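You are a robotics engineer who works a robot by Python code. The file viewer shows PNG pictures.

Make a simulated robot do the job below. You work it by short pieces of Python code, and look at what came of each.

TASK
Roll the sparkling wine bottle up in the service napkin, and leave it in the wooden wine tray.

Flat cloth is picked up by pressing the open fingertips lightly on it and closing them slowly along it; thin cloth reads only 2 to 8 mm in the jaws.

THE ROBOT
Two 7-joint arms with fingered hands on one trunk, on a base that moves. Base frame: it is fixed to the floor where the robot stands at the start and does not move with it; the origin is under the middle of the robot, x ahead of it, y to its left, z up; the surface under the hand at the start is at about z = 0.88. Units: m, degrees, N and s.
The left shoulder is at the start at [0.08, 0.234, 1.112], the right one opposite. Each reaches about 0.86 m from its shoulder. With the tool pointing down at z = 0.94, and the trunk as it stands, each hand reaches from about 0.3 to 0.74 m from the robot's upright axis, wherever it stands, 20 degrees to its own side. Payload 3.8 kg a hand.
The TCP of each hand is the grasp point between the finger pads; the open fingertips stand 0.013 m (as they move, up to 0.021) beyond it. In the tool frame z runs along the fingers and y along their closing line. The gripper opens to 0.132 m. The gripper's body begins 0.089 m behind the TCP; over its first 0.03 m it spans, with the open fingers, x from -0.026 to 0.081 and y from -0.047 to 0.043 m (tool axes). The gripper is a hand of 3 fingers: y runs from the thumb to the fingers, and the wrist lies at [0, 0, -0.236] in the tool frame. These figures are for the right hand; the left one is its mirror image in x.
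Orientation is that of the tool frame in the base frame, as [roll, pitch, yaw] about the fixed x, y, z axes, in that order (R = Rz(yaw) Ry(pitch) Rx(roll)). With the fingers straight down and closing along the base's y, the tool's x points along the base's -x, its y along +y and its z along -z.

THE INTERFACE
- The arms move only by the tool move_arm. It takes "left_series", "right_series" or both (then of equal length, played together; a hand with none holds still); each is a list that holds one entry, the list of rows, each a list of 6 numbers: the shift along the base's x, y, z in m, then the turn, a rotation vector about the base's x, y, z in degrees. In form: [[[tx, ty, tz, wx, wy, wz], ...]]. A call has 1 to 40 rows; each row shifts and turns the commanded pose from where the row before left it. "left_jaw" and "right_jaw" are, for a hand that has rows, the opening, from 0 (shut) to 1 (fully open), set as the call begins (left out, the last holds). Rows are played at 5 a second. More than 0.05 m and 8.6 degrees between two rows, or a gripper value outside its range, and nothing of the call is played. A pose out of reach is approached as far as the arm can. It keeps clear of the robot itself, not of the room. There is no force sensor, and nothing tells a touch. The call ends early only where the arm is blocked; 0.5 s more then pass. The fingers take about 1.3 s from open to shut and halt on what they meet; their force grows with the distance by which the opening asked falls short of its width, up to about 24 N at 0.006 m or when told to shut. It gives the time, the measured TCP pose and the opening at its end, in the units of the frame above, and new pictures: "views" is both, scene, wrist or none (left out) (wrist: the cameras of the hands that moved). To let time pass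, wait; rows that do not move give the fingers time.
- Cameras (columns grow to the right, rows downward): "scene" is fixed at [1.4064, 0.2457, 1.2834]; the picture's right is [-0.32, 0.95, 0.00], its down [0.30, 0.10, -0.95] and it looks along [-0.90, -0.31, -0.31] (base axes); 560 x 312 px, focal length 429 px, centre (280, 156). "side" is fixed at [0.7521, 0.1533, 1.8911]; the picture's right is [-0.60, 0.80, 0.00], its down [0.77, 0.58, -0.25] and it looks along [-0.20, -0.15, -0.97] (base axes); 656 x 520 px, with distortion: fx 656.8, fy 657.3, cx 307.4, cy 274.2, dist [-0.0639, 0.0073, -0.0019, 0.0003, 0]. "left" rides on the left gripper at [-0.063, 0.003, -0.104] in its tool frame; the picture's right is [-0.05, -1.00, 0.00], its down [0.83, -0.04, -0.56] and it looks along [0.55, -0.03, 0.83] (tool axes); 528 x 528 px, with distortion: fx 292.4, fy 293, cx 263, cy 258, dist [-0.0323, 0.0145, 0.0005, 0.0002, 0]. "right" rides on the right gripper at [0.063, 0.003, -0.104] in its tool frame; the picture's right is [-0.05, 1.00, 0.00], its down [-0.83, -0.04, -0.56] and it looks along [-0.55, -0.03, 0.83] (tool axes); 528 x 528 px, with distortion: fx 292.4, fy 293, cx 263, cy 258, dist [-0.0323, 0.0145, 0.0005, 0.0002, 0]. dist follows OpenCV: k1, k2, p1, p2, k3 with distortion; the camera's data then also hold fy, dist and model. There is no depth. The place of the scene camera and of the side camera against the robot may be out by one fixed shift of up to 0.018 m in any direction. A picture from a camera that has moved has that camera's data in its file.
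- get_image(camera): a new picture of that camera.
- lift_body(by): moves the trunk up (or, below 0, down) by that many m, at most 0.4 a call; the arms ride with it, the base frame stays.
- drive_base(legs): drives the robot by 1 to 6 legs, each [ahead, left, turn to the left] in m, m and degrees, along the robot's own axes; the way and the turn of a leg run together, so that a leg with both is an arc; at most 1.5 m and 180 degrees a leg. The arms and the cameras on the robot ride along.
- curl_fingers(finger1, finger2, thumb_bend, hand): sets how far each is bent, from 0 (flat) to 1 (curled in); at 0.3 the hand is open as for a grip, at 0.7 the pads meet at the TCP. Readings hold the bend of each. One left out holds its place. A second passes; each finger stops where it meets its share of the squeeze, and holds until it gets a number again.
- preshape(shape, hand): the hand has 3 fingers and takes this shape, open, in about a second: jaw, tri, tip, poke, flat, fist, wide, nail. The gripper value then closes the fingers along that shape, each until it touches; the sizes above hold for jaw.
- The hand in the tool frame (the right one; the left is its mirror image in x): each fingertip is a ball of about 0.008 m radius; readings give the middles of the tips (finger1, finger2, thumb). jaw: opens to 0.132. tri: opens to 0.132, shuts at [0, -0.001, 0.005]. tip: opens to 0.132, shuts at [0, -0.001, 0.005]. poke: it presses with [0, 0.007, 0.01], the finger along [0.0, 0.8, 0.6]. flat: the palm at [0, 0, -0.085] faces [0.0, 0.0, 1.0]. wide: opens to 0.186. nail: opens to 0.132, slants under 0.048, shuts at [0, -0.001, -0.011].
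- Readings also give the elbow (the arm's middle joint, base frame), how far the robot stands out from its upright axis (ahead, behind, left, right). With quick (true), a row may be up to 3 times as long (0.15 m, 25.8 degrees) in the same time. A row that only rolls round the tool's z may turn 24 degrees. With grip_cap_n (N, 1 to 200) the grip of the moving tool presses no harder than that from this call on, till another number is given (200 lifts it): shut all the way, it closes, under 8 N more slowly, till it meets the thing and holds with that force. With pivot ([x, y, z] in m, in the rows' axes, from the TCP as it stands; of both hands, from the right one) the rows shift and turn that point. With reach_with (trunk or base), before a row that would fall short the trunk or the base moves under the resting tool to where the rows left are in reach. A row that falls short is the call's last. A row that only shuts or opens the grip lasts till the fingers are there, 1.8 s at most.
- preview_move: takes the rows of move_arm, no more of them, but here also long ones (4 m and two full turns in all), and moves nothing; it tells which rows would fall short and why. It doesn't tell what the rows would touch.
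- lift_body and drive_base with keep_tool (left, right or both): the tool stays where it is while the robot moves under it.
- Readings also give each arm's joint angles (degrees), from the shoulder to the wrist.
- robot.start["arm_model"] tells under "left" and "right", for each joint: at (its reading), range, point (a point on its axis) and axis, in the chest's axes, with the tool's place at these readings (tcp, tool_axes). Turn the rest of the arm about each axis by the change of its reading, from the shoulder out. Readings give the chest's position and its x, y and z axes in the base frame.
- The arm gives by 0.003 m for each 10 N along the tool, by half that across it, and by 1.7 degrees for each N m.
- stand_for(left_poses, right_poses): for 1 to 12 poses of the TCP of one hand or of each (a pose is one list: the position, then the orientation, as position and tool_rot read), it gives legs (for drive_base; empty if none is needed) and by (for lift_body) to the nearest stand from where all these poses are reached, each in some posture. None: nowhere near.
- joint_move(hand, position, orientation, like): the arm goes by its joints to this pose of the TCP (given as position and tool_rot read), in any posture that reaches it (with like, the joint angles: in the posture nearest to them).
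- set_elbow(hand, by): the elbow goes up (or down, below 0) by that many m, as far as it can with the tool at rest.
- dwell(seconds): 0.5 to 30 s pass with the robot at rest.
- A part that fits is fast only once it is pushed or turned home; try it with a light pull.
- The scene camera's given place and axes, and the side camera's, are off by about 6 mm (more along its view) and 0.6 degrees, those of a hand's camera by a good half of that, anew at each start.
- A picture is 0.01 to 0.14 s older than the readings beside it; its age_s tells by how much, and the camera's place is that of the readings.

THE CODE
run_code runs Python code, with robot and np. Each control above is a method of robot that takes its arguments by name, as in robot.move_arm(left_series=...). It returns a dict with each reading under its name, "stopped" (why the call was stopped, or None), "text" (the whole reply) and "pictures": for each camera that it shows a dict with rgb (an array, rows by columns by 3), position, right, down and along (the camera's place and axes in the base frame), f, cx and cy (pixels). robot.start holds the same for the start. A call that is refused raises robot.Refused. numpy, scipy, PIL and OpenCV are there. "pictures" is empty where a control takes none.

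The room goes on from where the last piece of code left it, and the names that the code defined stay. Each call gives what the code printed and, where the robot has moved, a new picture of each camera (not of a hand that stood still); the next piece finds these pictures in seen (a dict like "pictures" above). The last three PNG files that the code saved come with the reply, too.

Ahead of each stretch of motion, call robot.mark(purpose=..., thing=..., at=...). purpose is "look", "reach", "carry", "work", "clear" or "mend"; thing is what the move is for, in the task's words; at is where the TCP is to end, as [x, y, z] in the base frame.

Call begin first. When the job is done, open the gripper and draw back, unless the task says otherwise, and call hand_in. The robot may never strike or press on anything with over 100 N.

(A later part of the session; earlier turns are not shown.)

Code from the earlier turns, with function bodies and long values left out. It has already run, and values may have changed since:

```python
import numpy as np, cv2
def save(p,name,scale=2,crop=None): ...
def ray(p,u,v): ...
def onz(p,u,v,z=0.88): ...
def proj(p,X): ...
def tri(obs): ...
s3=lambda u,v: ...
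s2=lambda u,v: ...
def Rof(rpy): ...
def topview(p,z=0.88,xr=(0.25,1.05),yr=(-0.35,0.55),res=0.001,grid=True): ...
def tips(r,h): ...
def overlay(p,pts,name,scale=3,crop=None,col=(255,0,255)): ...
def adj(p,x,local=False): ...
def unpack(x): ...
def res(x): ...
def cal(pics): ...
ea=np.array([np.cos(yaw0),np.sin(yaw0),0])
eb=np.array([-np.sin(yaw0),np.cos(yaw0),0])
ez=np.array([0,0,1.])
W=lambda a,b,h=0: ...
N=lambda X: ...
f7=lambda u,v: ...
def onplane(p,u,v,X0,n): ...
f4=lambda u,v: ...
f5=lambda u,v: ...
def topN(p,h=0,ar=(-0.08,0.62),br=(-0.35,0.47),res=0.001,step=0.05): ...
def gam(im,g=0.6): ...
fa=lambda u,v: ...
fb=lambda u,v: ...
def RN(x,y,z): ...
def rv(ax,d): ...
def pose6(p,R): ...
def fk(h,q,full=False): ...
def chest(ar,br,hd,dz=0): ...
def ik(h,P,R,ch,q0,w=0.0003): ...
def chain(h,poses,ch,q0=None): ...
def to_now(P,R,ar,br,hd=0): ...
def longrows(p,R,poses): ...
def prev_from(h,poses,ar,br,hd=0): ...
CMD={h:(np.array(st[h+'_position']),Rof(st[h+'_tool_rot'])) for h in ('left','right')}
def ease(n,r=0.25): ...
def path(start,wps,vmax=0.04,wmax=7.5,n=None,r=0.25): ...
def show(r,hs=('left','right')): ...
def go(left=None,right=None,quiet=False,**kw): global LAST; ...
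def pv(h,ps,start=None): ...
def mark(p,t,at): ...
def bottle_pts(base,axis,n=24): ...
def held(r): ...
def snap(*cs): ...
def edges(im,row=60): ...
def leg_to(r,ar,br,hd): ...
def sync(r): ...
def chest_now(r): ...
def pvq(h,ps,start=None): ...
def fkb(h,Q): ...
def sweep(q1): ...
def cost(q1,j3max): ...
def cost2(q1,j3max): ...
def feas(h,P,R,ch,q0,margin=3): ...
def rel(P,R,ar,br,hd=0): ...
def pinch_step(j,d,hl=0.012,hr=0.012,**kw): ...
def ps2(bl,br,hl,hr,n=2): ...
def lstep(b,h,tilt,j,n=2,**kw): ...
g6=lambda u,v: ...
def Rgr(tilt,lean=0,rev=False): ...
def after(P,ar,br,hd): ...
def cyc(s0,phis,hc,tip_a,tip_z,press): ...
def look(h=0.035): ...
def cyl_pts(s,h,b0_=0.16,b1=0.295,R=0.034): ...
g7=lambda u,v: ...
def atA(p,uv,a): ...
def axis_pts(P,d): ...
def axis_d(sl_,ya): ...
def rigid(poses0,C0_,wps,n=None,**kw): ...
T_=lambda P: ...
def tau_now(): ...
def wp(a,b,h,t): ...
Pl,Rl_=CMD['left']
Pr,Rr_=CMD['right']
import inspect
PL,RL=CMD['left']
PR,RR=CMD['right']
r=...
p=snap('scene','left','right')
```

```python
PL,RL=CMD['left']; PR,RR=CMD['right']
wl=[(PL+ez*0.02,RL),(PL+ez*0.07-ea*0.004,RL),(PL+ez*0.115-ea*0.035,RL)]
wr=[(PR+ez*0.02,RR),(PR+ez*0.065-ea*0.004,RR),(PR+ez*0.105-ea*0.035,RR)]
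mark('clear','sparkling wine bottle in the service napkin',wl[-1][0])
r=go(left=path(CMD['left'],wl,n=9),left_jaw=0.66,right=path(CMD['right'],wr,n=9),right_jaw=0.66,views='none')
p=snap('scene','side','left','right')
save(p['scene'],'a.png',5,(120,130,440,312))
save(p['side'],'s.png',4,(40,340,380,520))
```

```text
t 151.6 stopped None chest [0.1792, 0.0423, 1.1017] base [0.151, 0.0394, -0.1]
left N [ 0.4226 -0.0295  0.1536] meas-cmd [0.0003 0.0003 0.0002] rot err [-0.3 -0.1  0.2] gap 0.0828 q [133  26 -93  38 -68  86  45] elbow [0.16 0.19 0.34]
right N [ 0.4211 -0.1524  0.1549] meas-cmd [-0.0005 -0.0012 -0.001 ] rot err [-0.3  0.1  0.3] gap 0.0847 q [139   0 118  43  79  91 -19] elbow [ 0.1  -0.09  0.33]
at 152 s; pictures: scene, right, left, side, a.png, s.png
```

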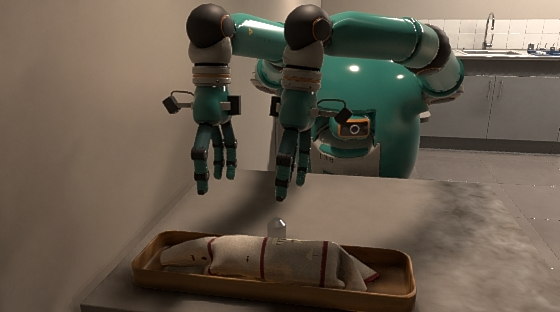

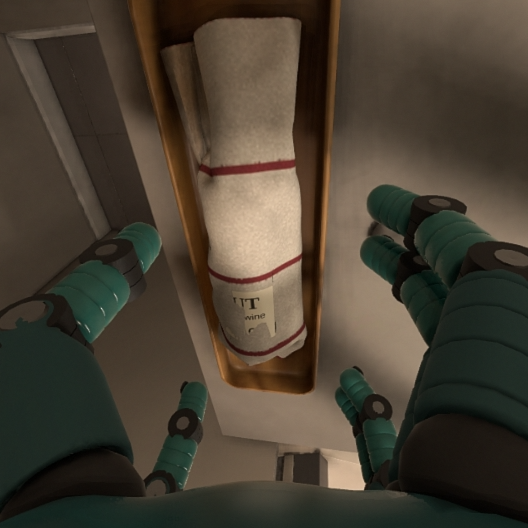

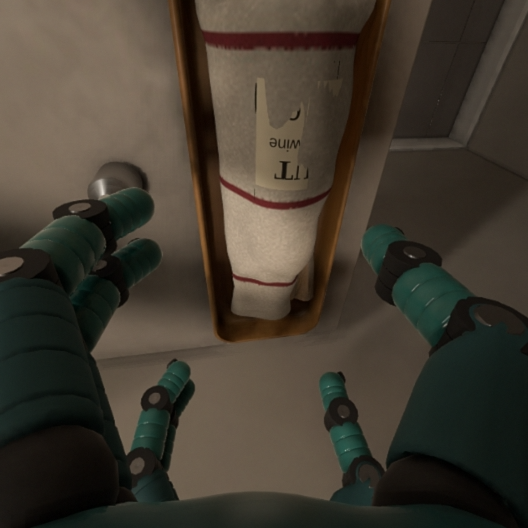

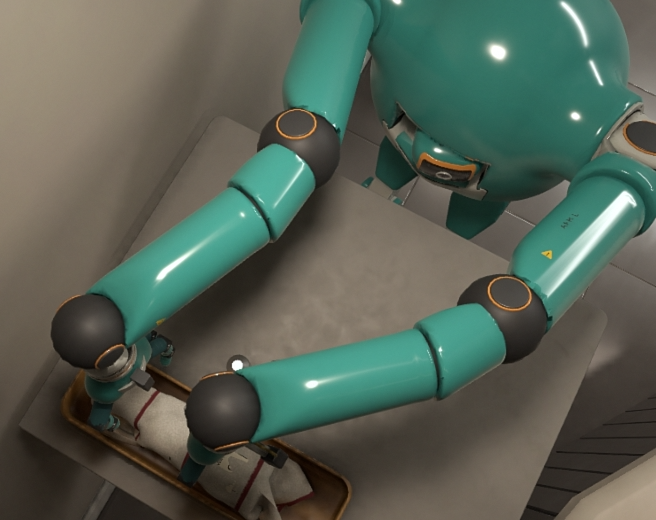

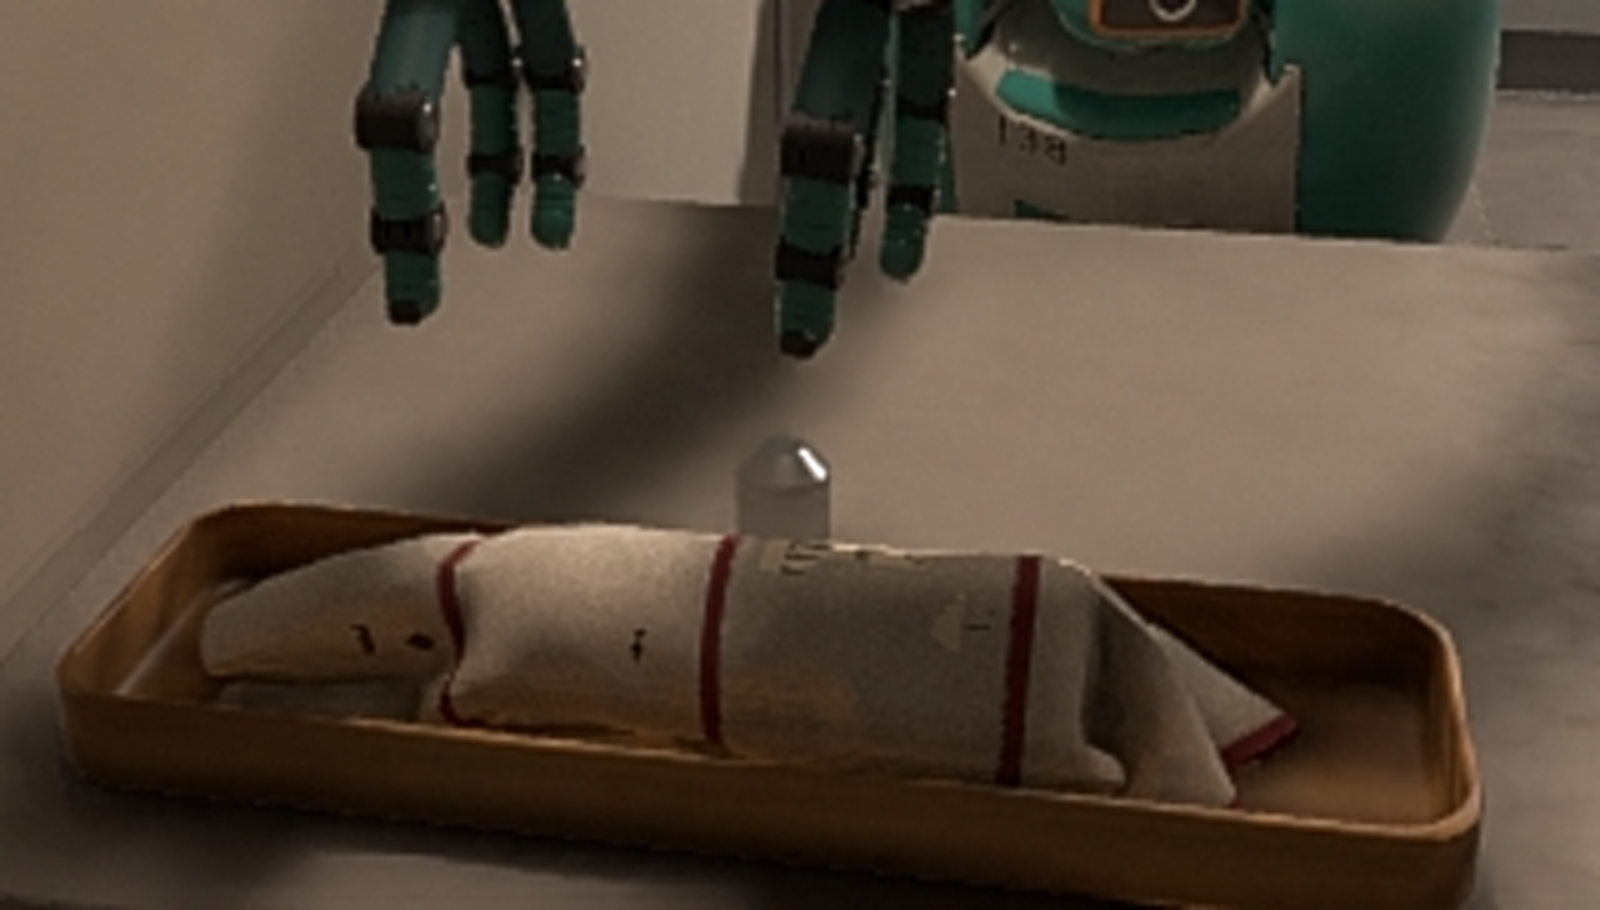

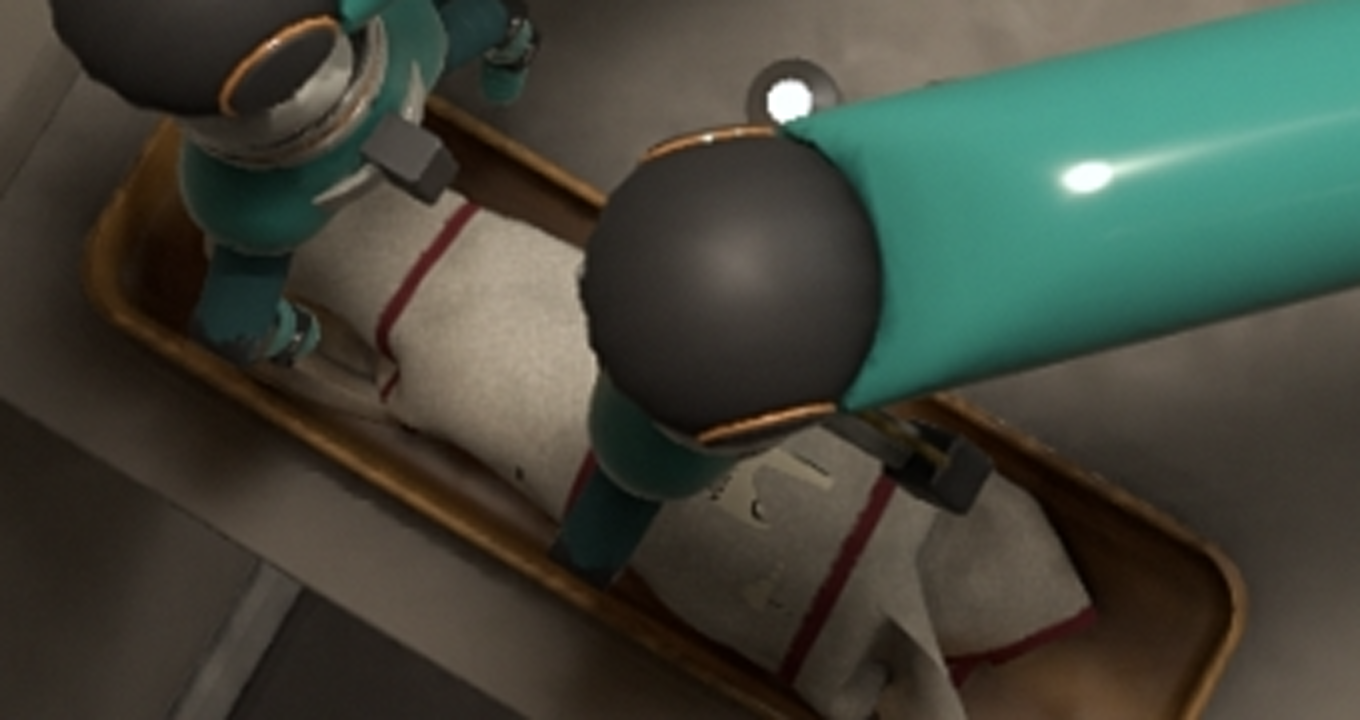

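```python
p0=p
r=robot.dwell(seconds=3)
p=snap('scene','side','left','right')
for k in ['scene','side','left','right']:
    d=np.abs(p[k]['rgb'].astype(float)-p0[k]['rgb'].astype(float)).mean()
    print(k,d)
save(p['scene'],'a.png',5,(120,200,440,312))
save(p['left'],'l.png',3,(130,0,430,360))
save(p['right'],'r.png',3,(110,0,380,410))
```

```text
scene 0.9777777777777777
side 1.025383051907442
left 2.2973640285430057
right 2.6980780819559227
at 155 s; pictures: scene, side, a.png, l.png, r.png
```

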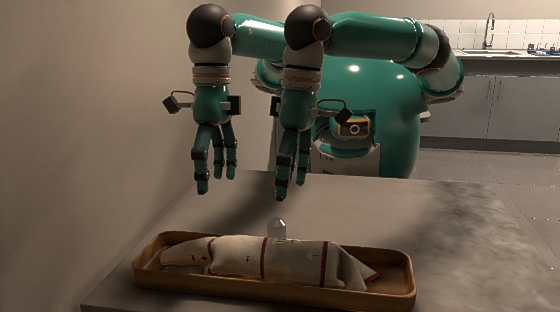

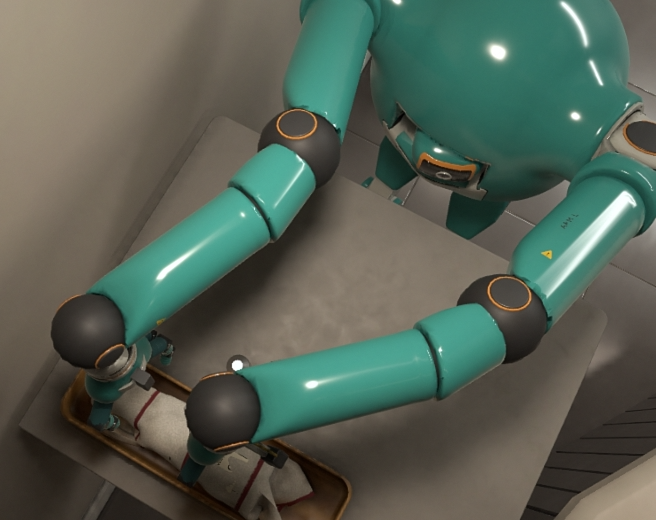

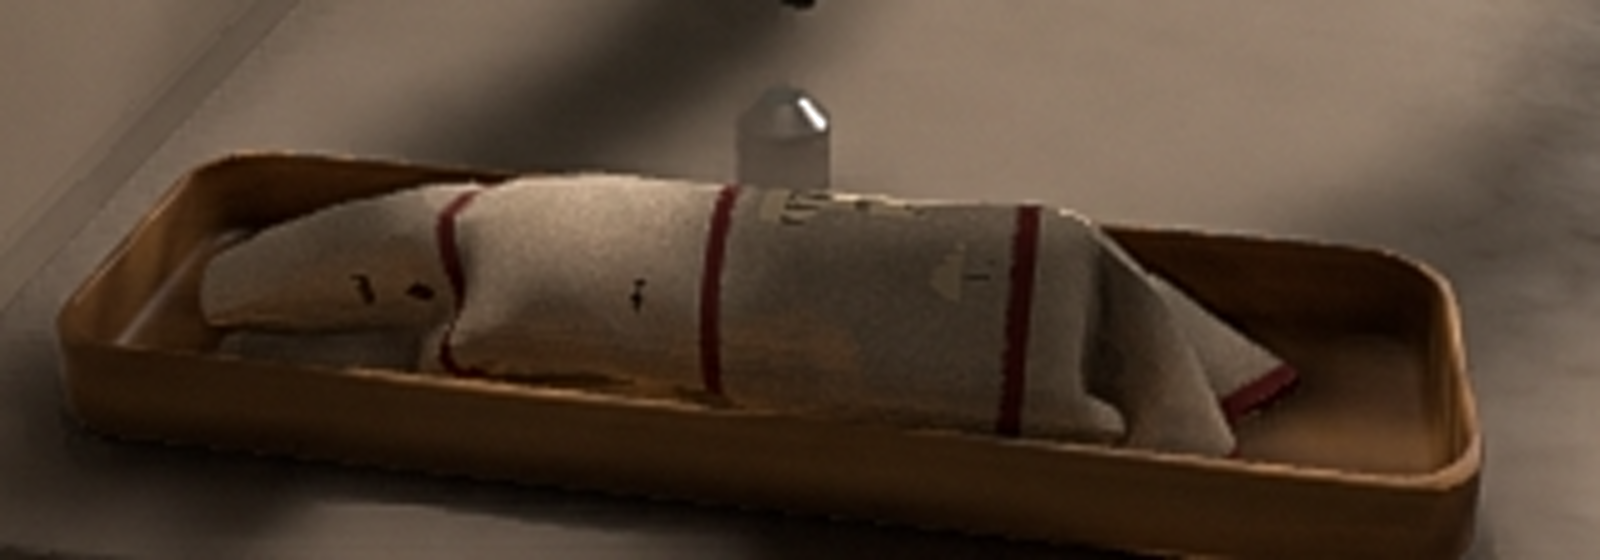

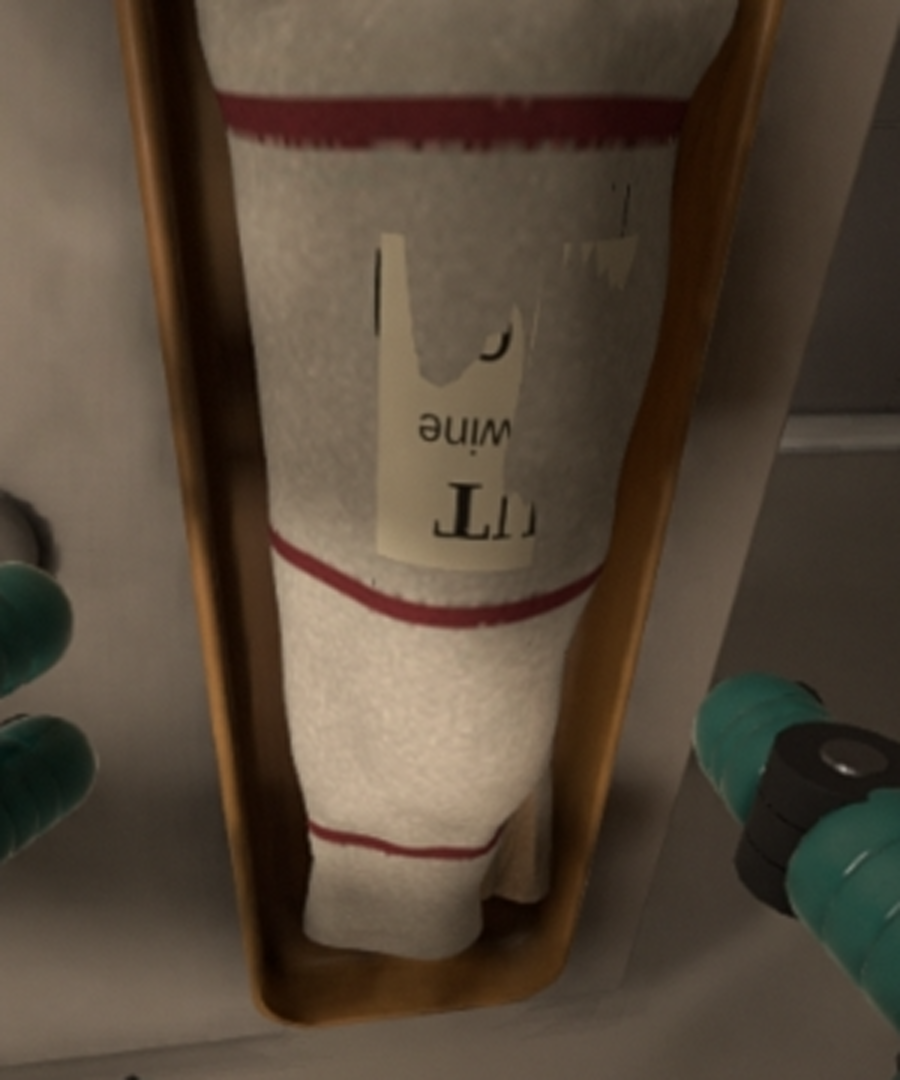

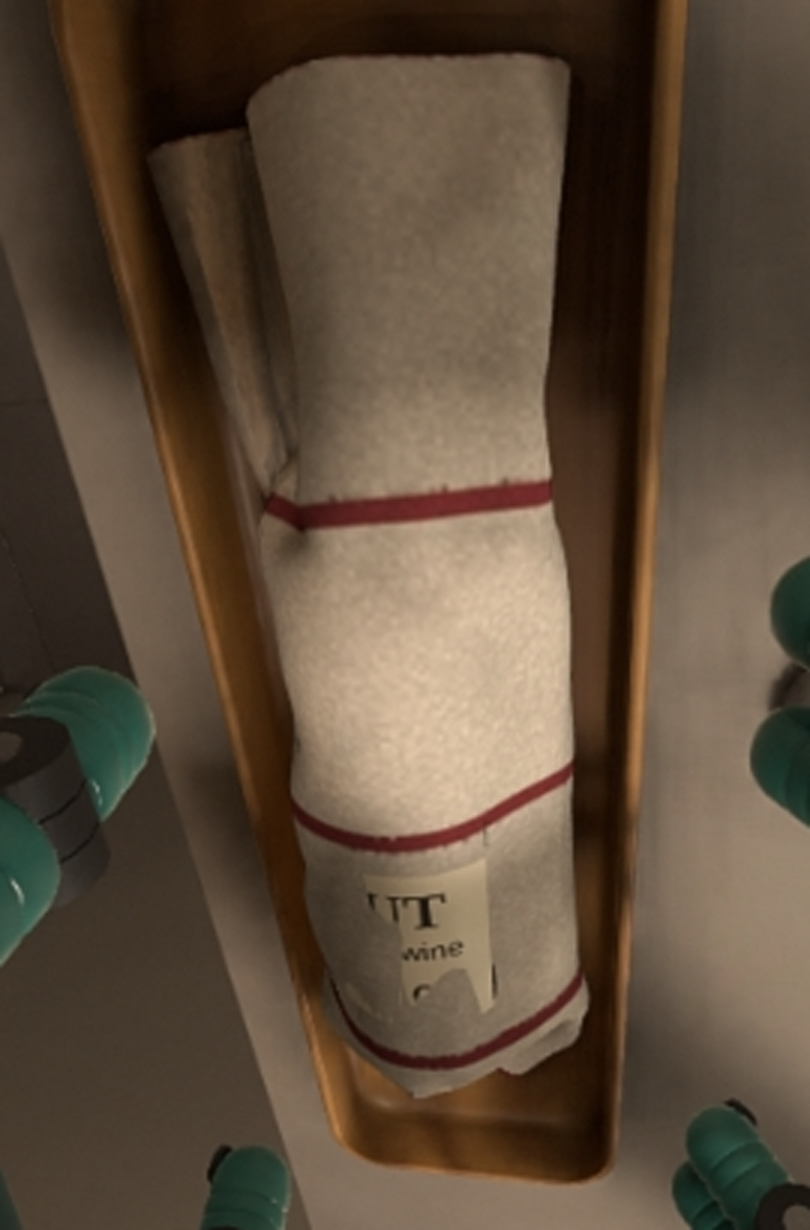

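```python
PL,RL=CMD['left']; PR,RR=CMD['right']
wl=[(PL+ez*0.025-ea*0.10+eb*0.02,RL)]
wr=[(PR+ez*0.025-ea*0.09,RR)]
a=pvq('left',wl); b=pvq('right',wr); print(a,'|',b)
if 'every row' in str(a) and 'every row' in str(b):
    mark('clear','sparkling wine bottle in the service napkin',wl[-1][0])
    r=go(left=path(CMD['left'],wl,n=6),left_jaw=1.0,right=path(CMD['right'],wr,n=6),right_jaw=1.0,views='none')
    p=snap('scene','side','left','right')
    save(p['scene'],'a.png',5,(120,200,440,312))
    save(p['side'],'s.png',4,(40,340,380,520))
```

```text
every row is in reach | every row is in reach
t 156.1 stopped None chest [0.1801, 0.042, 1.0991] base [0.151, 0.0394, -0.1]
left N [ 0.3227 -0.0107  0.1794] meas-cmd [ 0.0004 -0.0009  0.001 ] rot err [-0.3 -0.2  0.2] gap 0.132 q [141  44 -93  77 -66  82  67] elbow [0.15 0.28 0.4 ]
right N [ 0.3328 -0.153   0.1793] meas-cmd [ 0.0012 -0.0018 -0.0016] rot err [-0.3 -0.1  0.2] gap 0.1316 q [152 -14 120  77  77  92 -36] elbow [ 0.05 -0.    0.36]
at 156 s; pictures: scene, right, left, side, a.png, s.png
```

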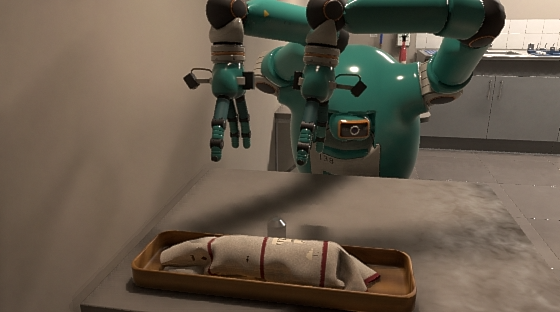

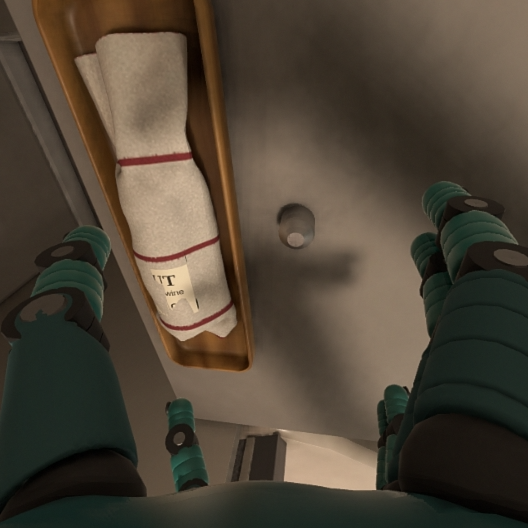

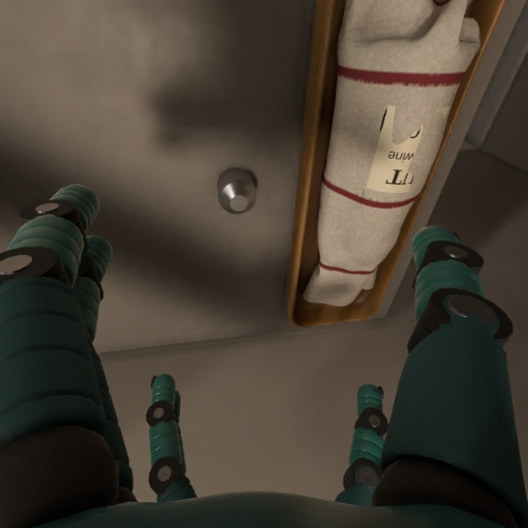

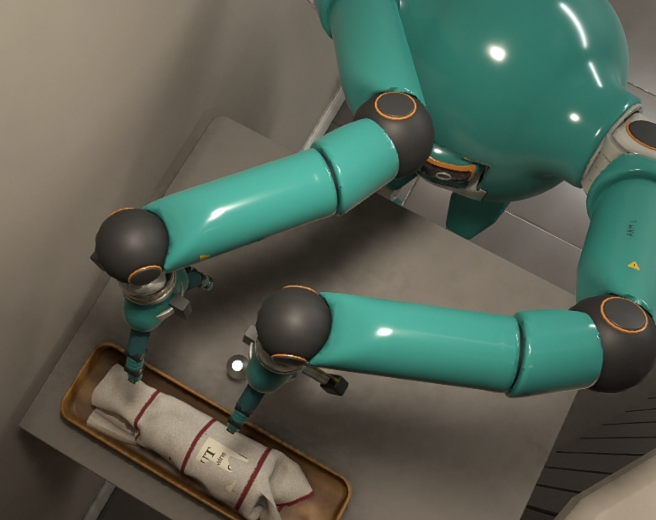

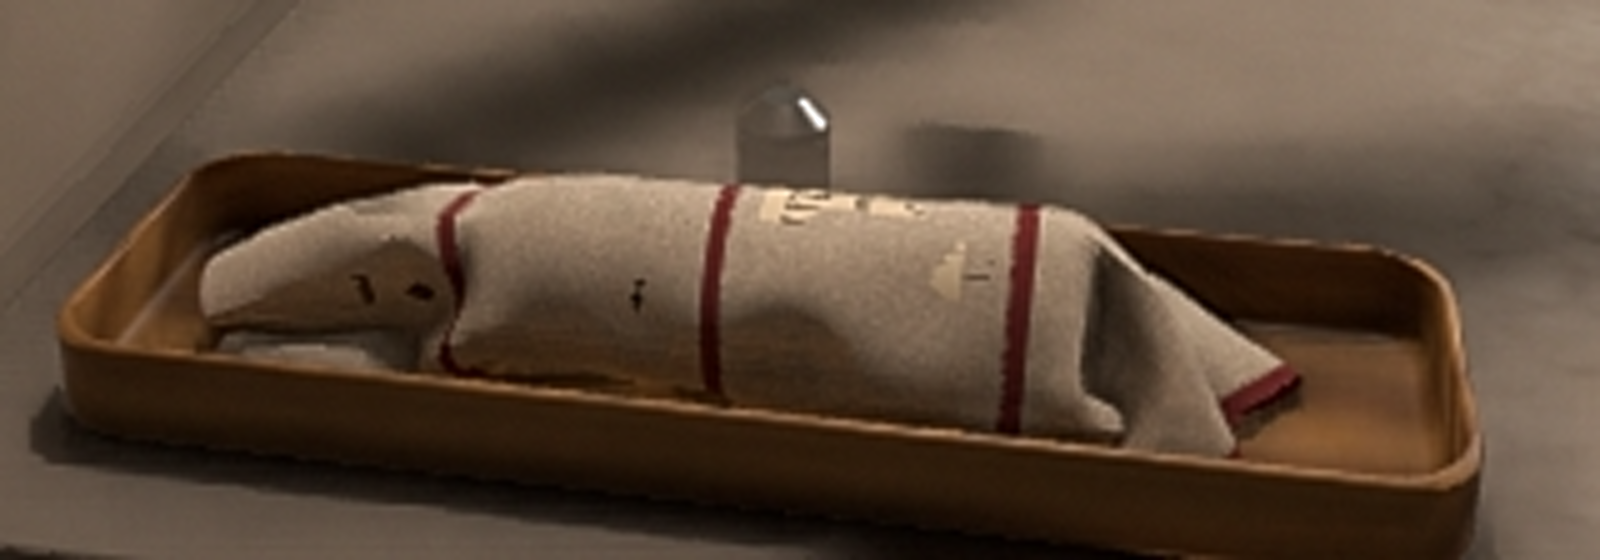

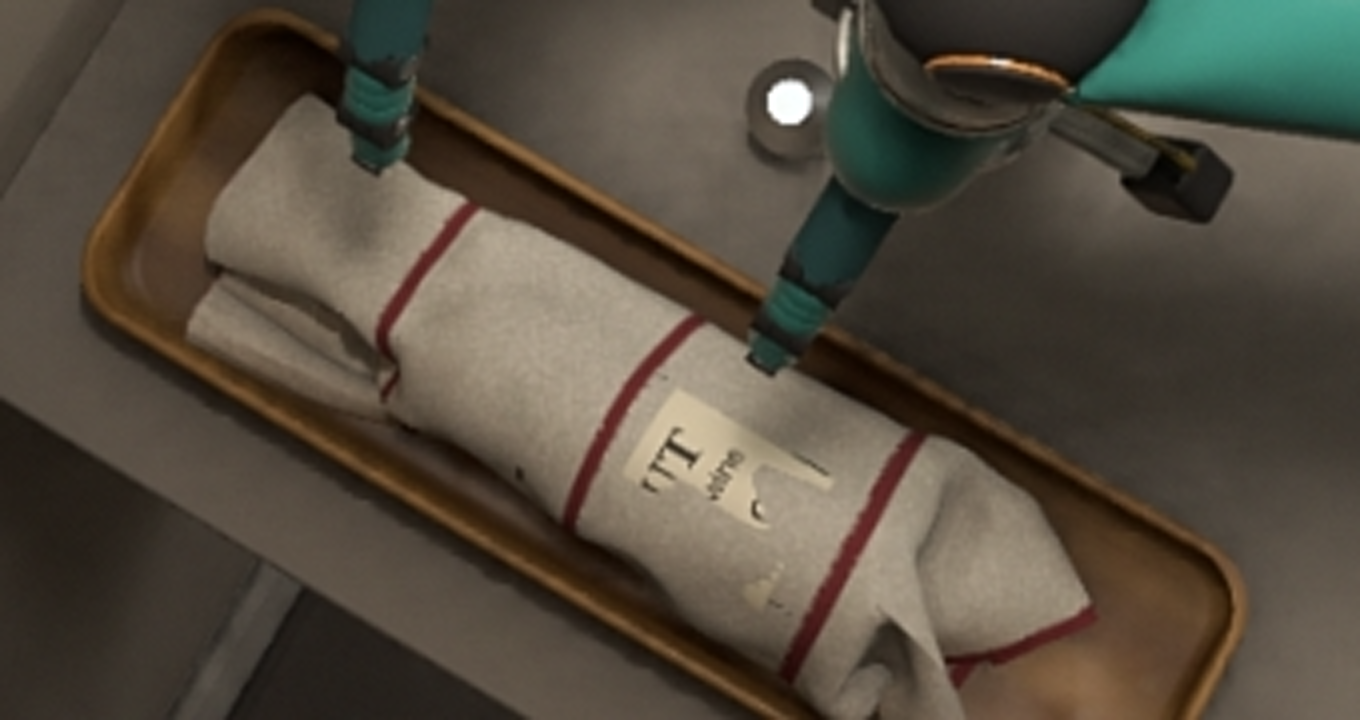

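Request:
hand_in()

```text
Handed in.
```

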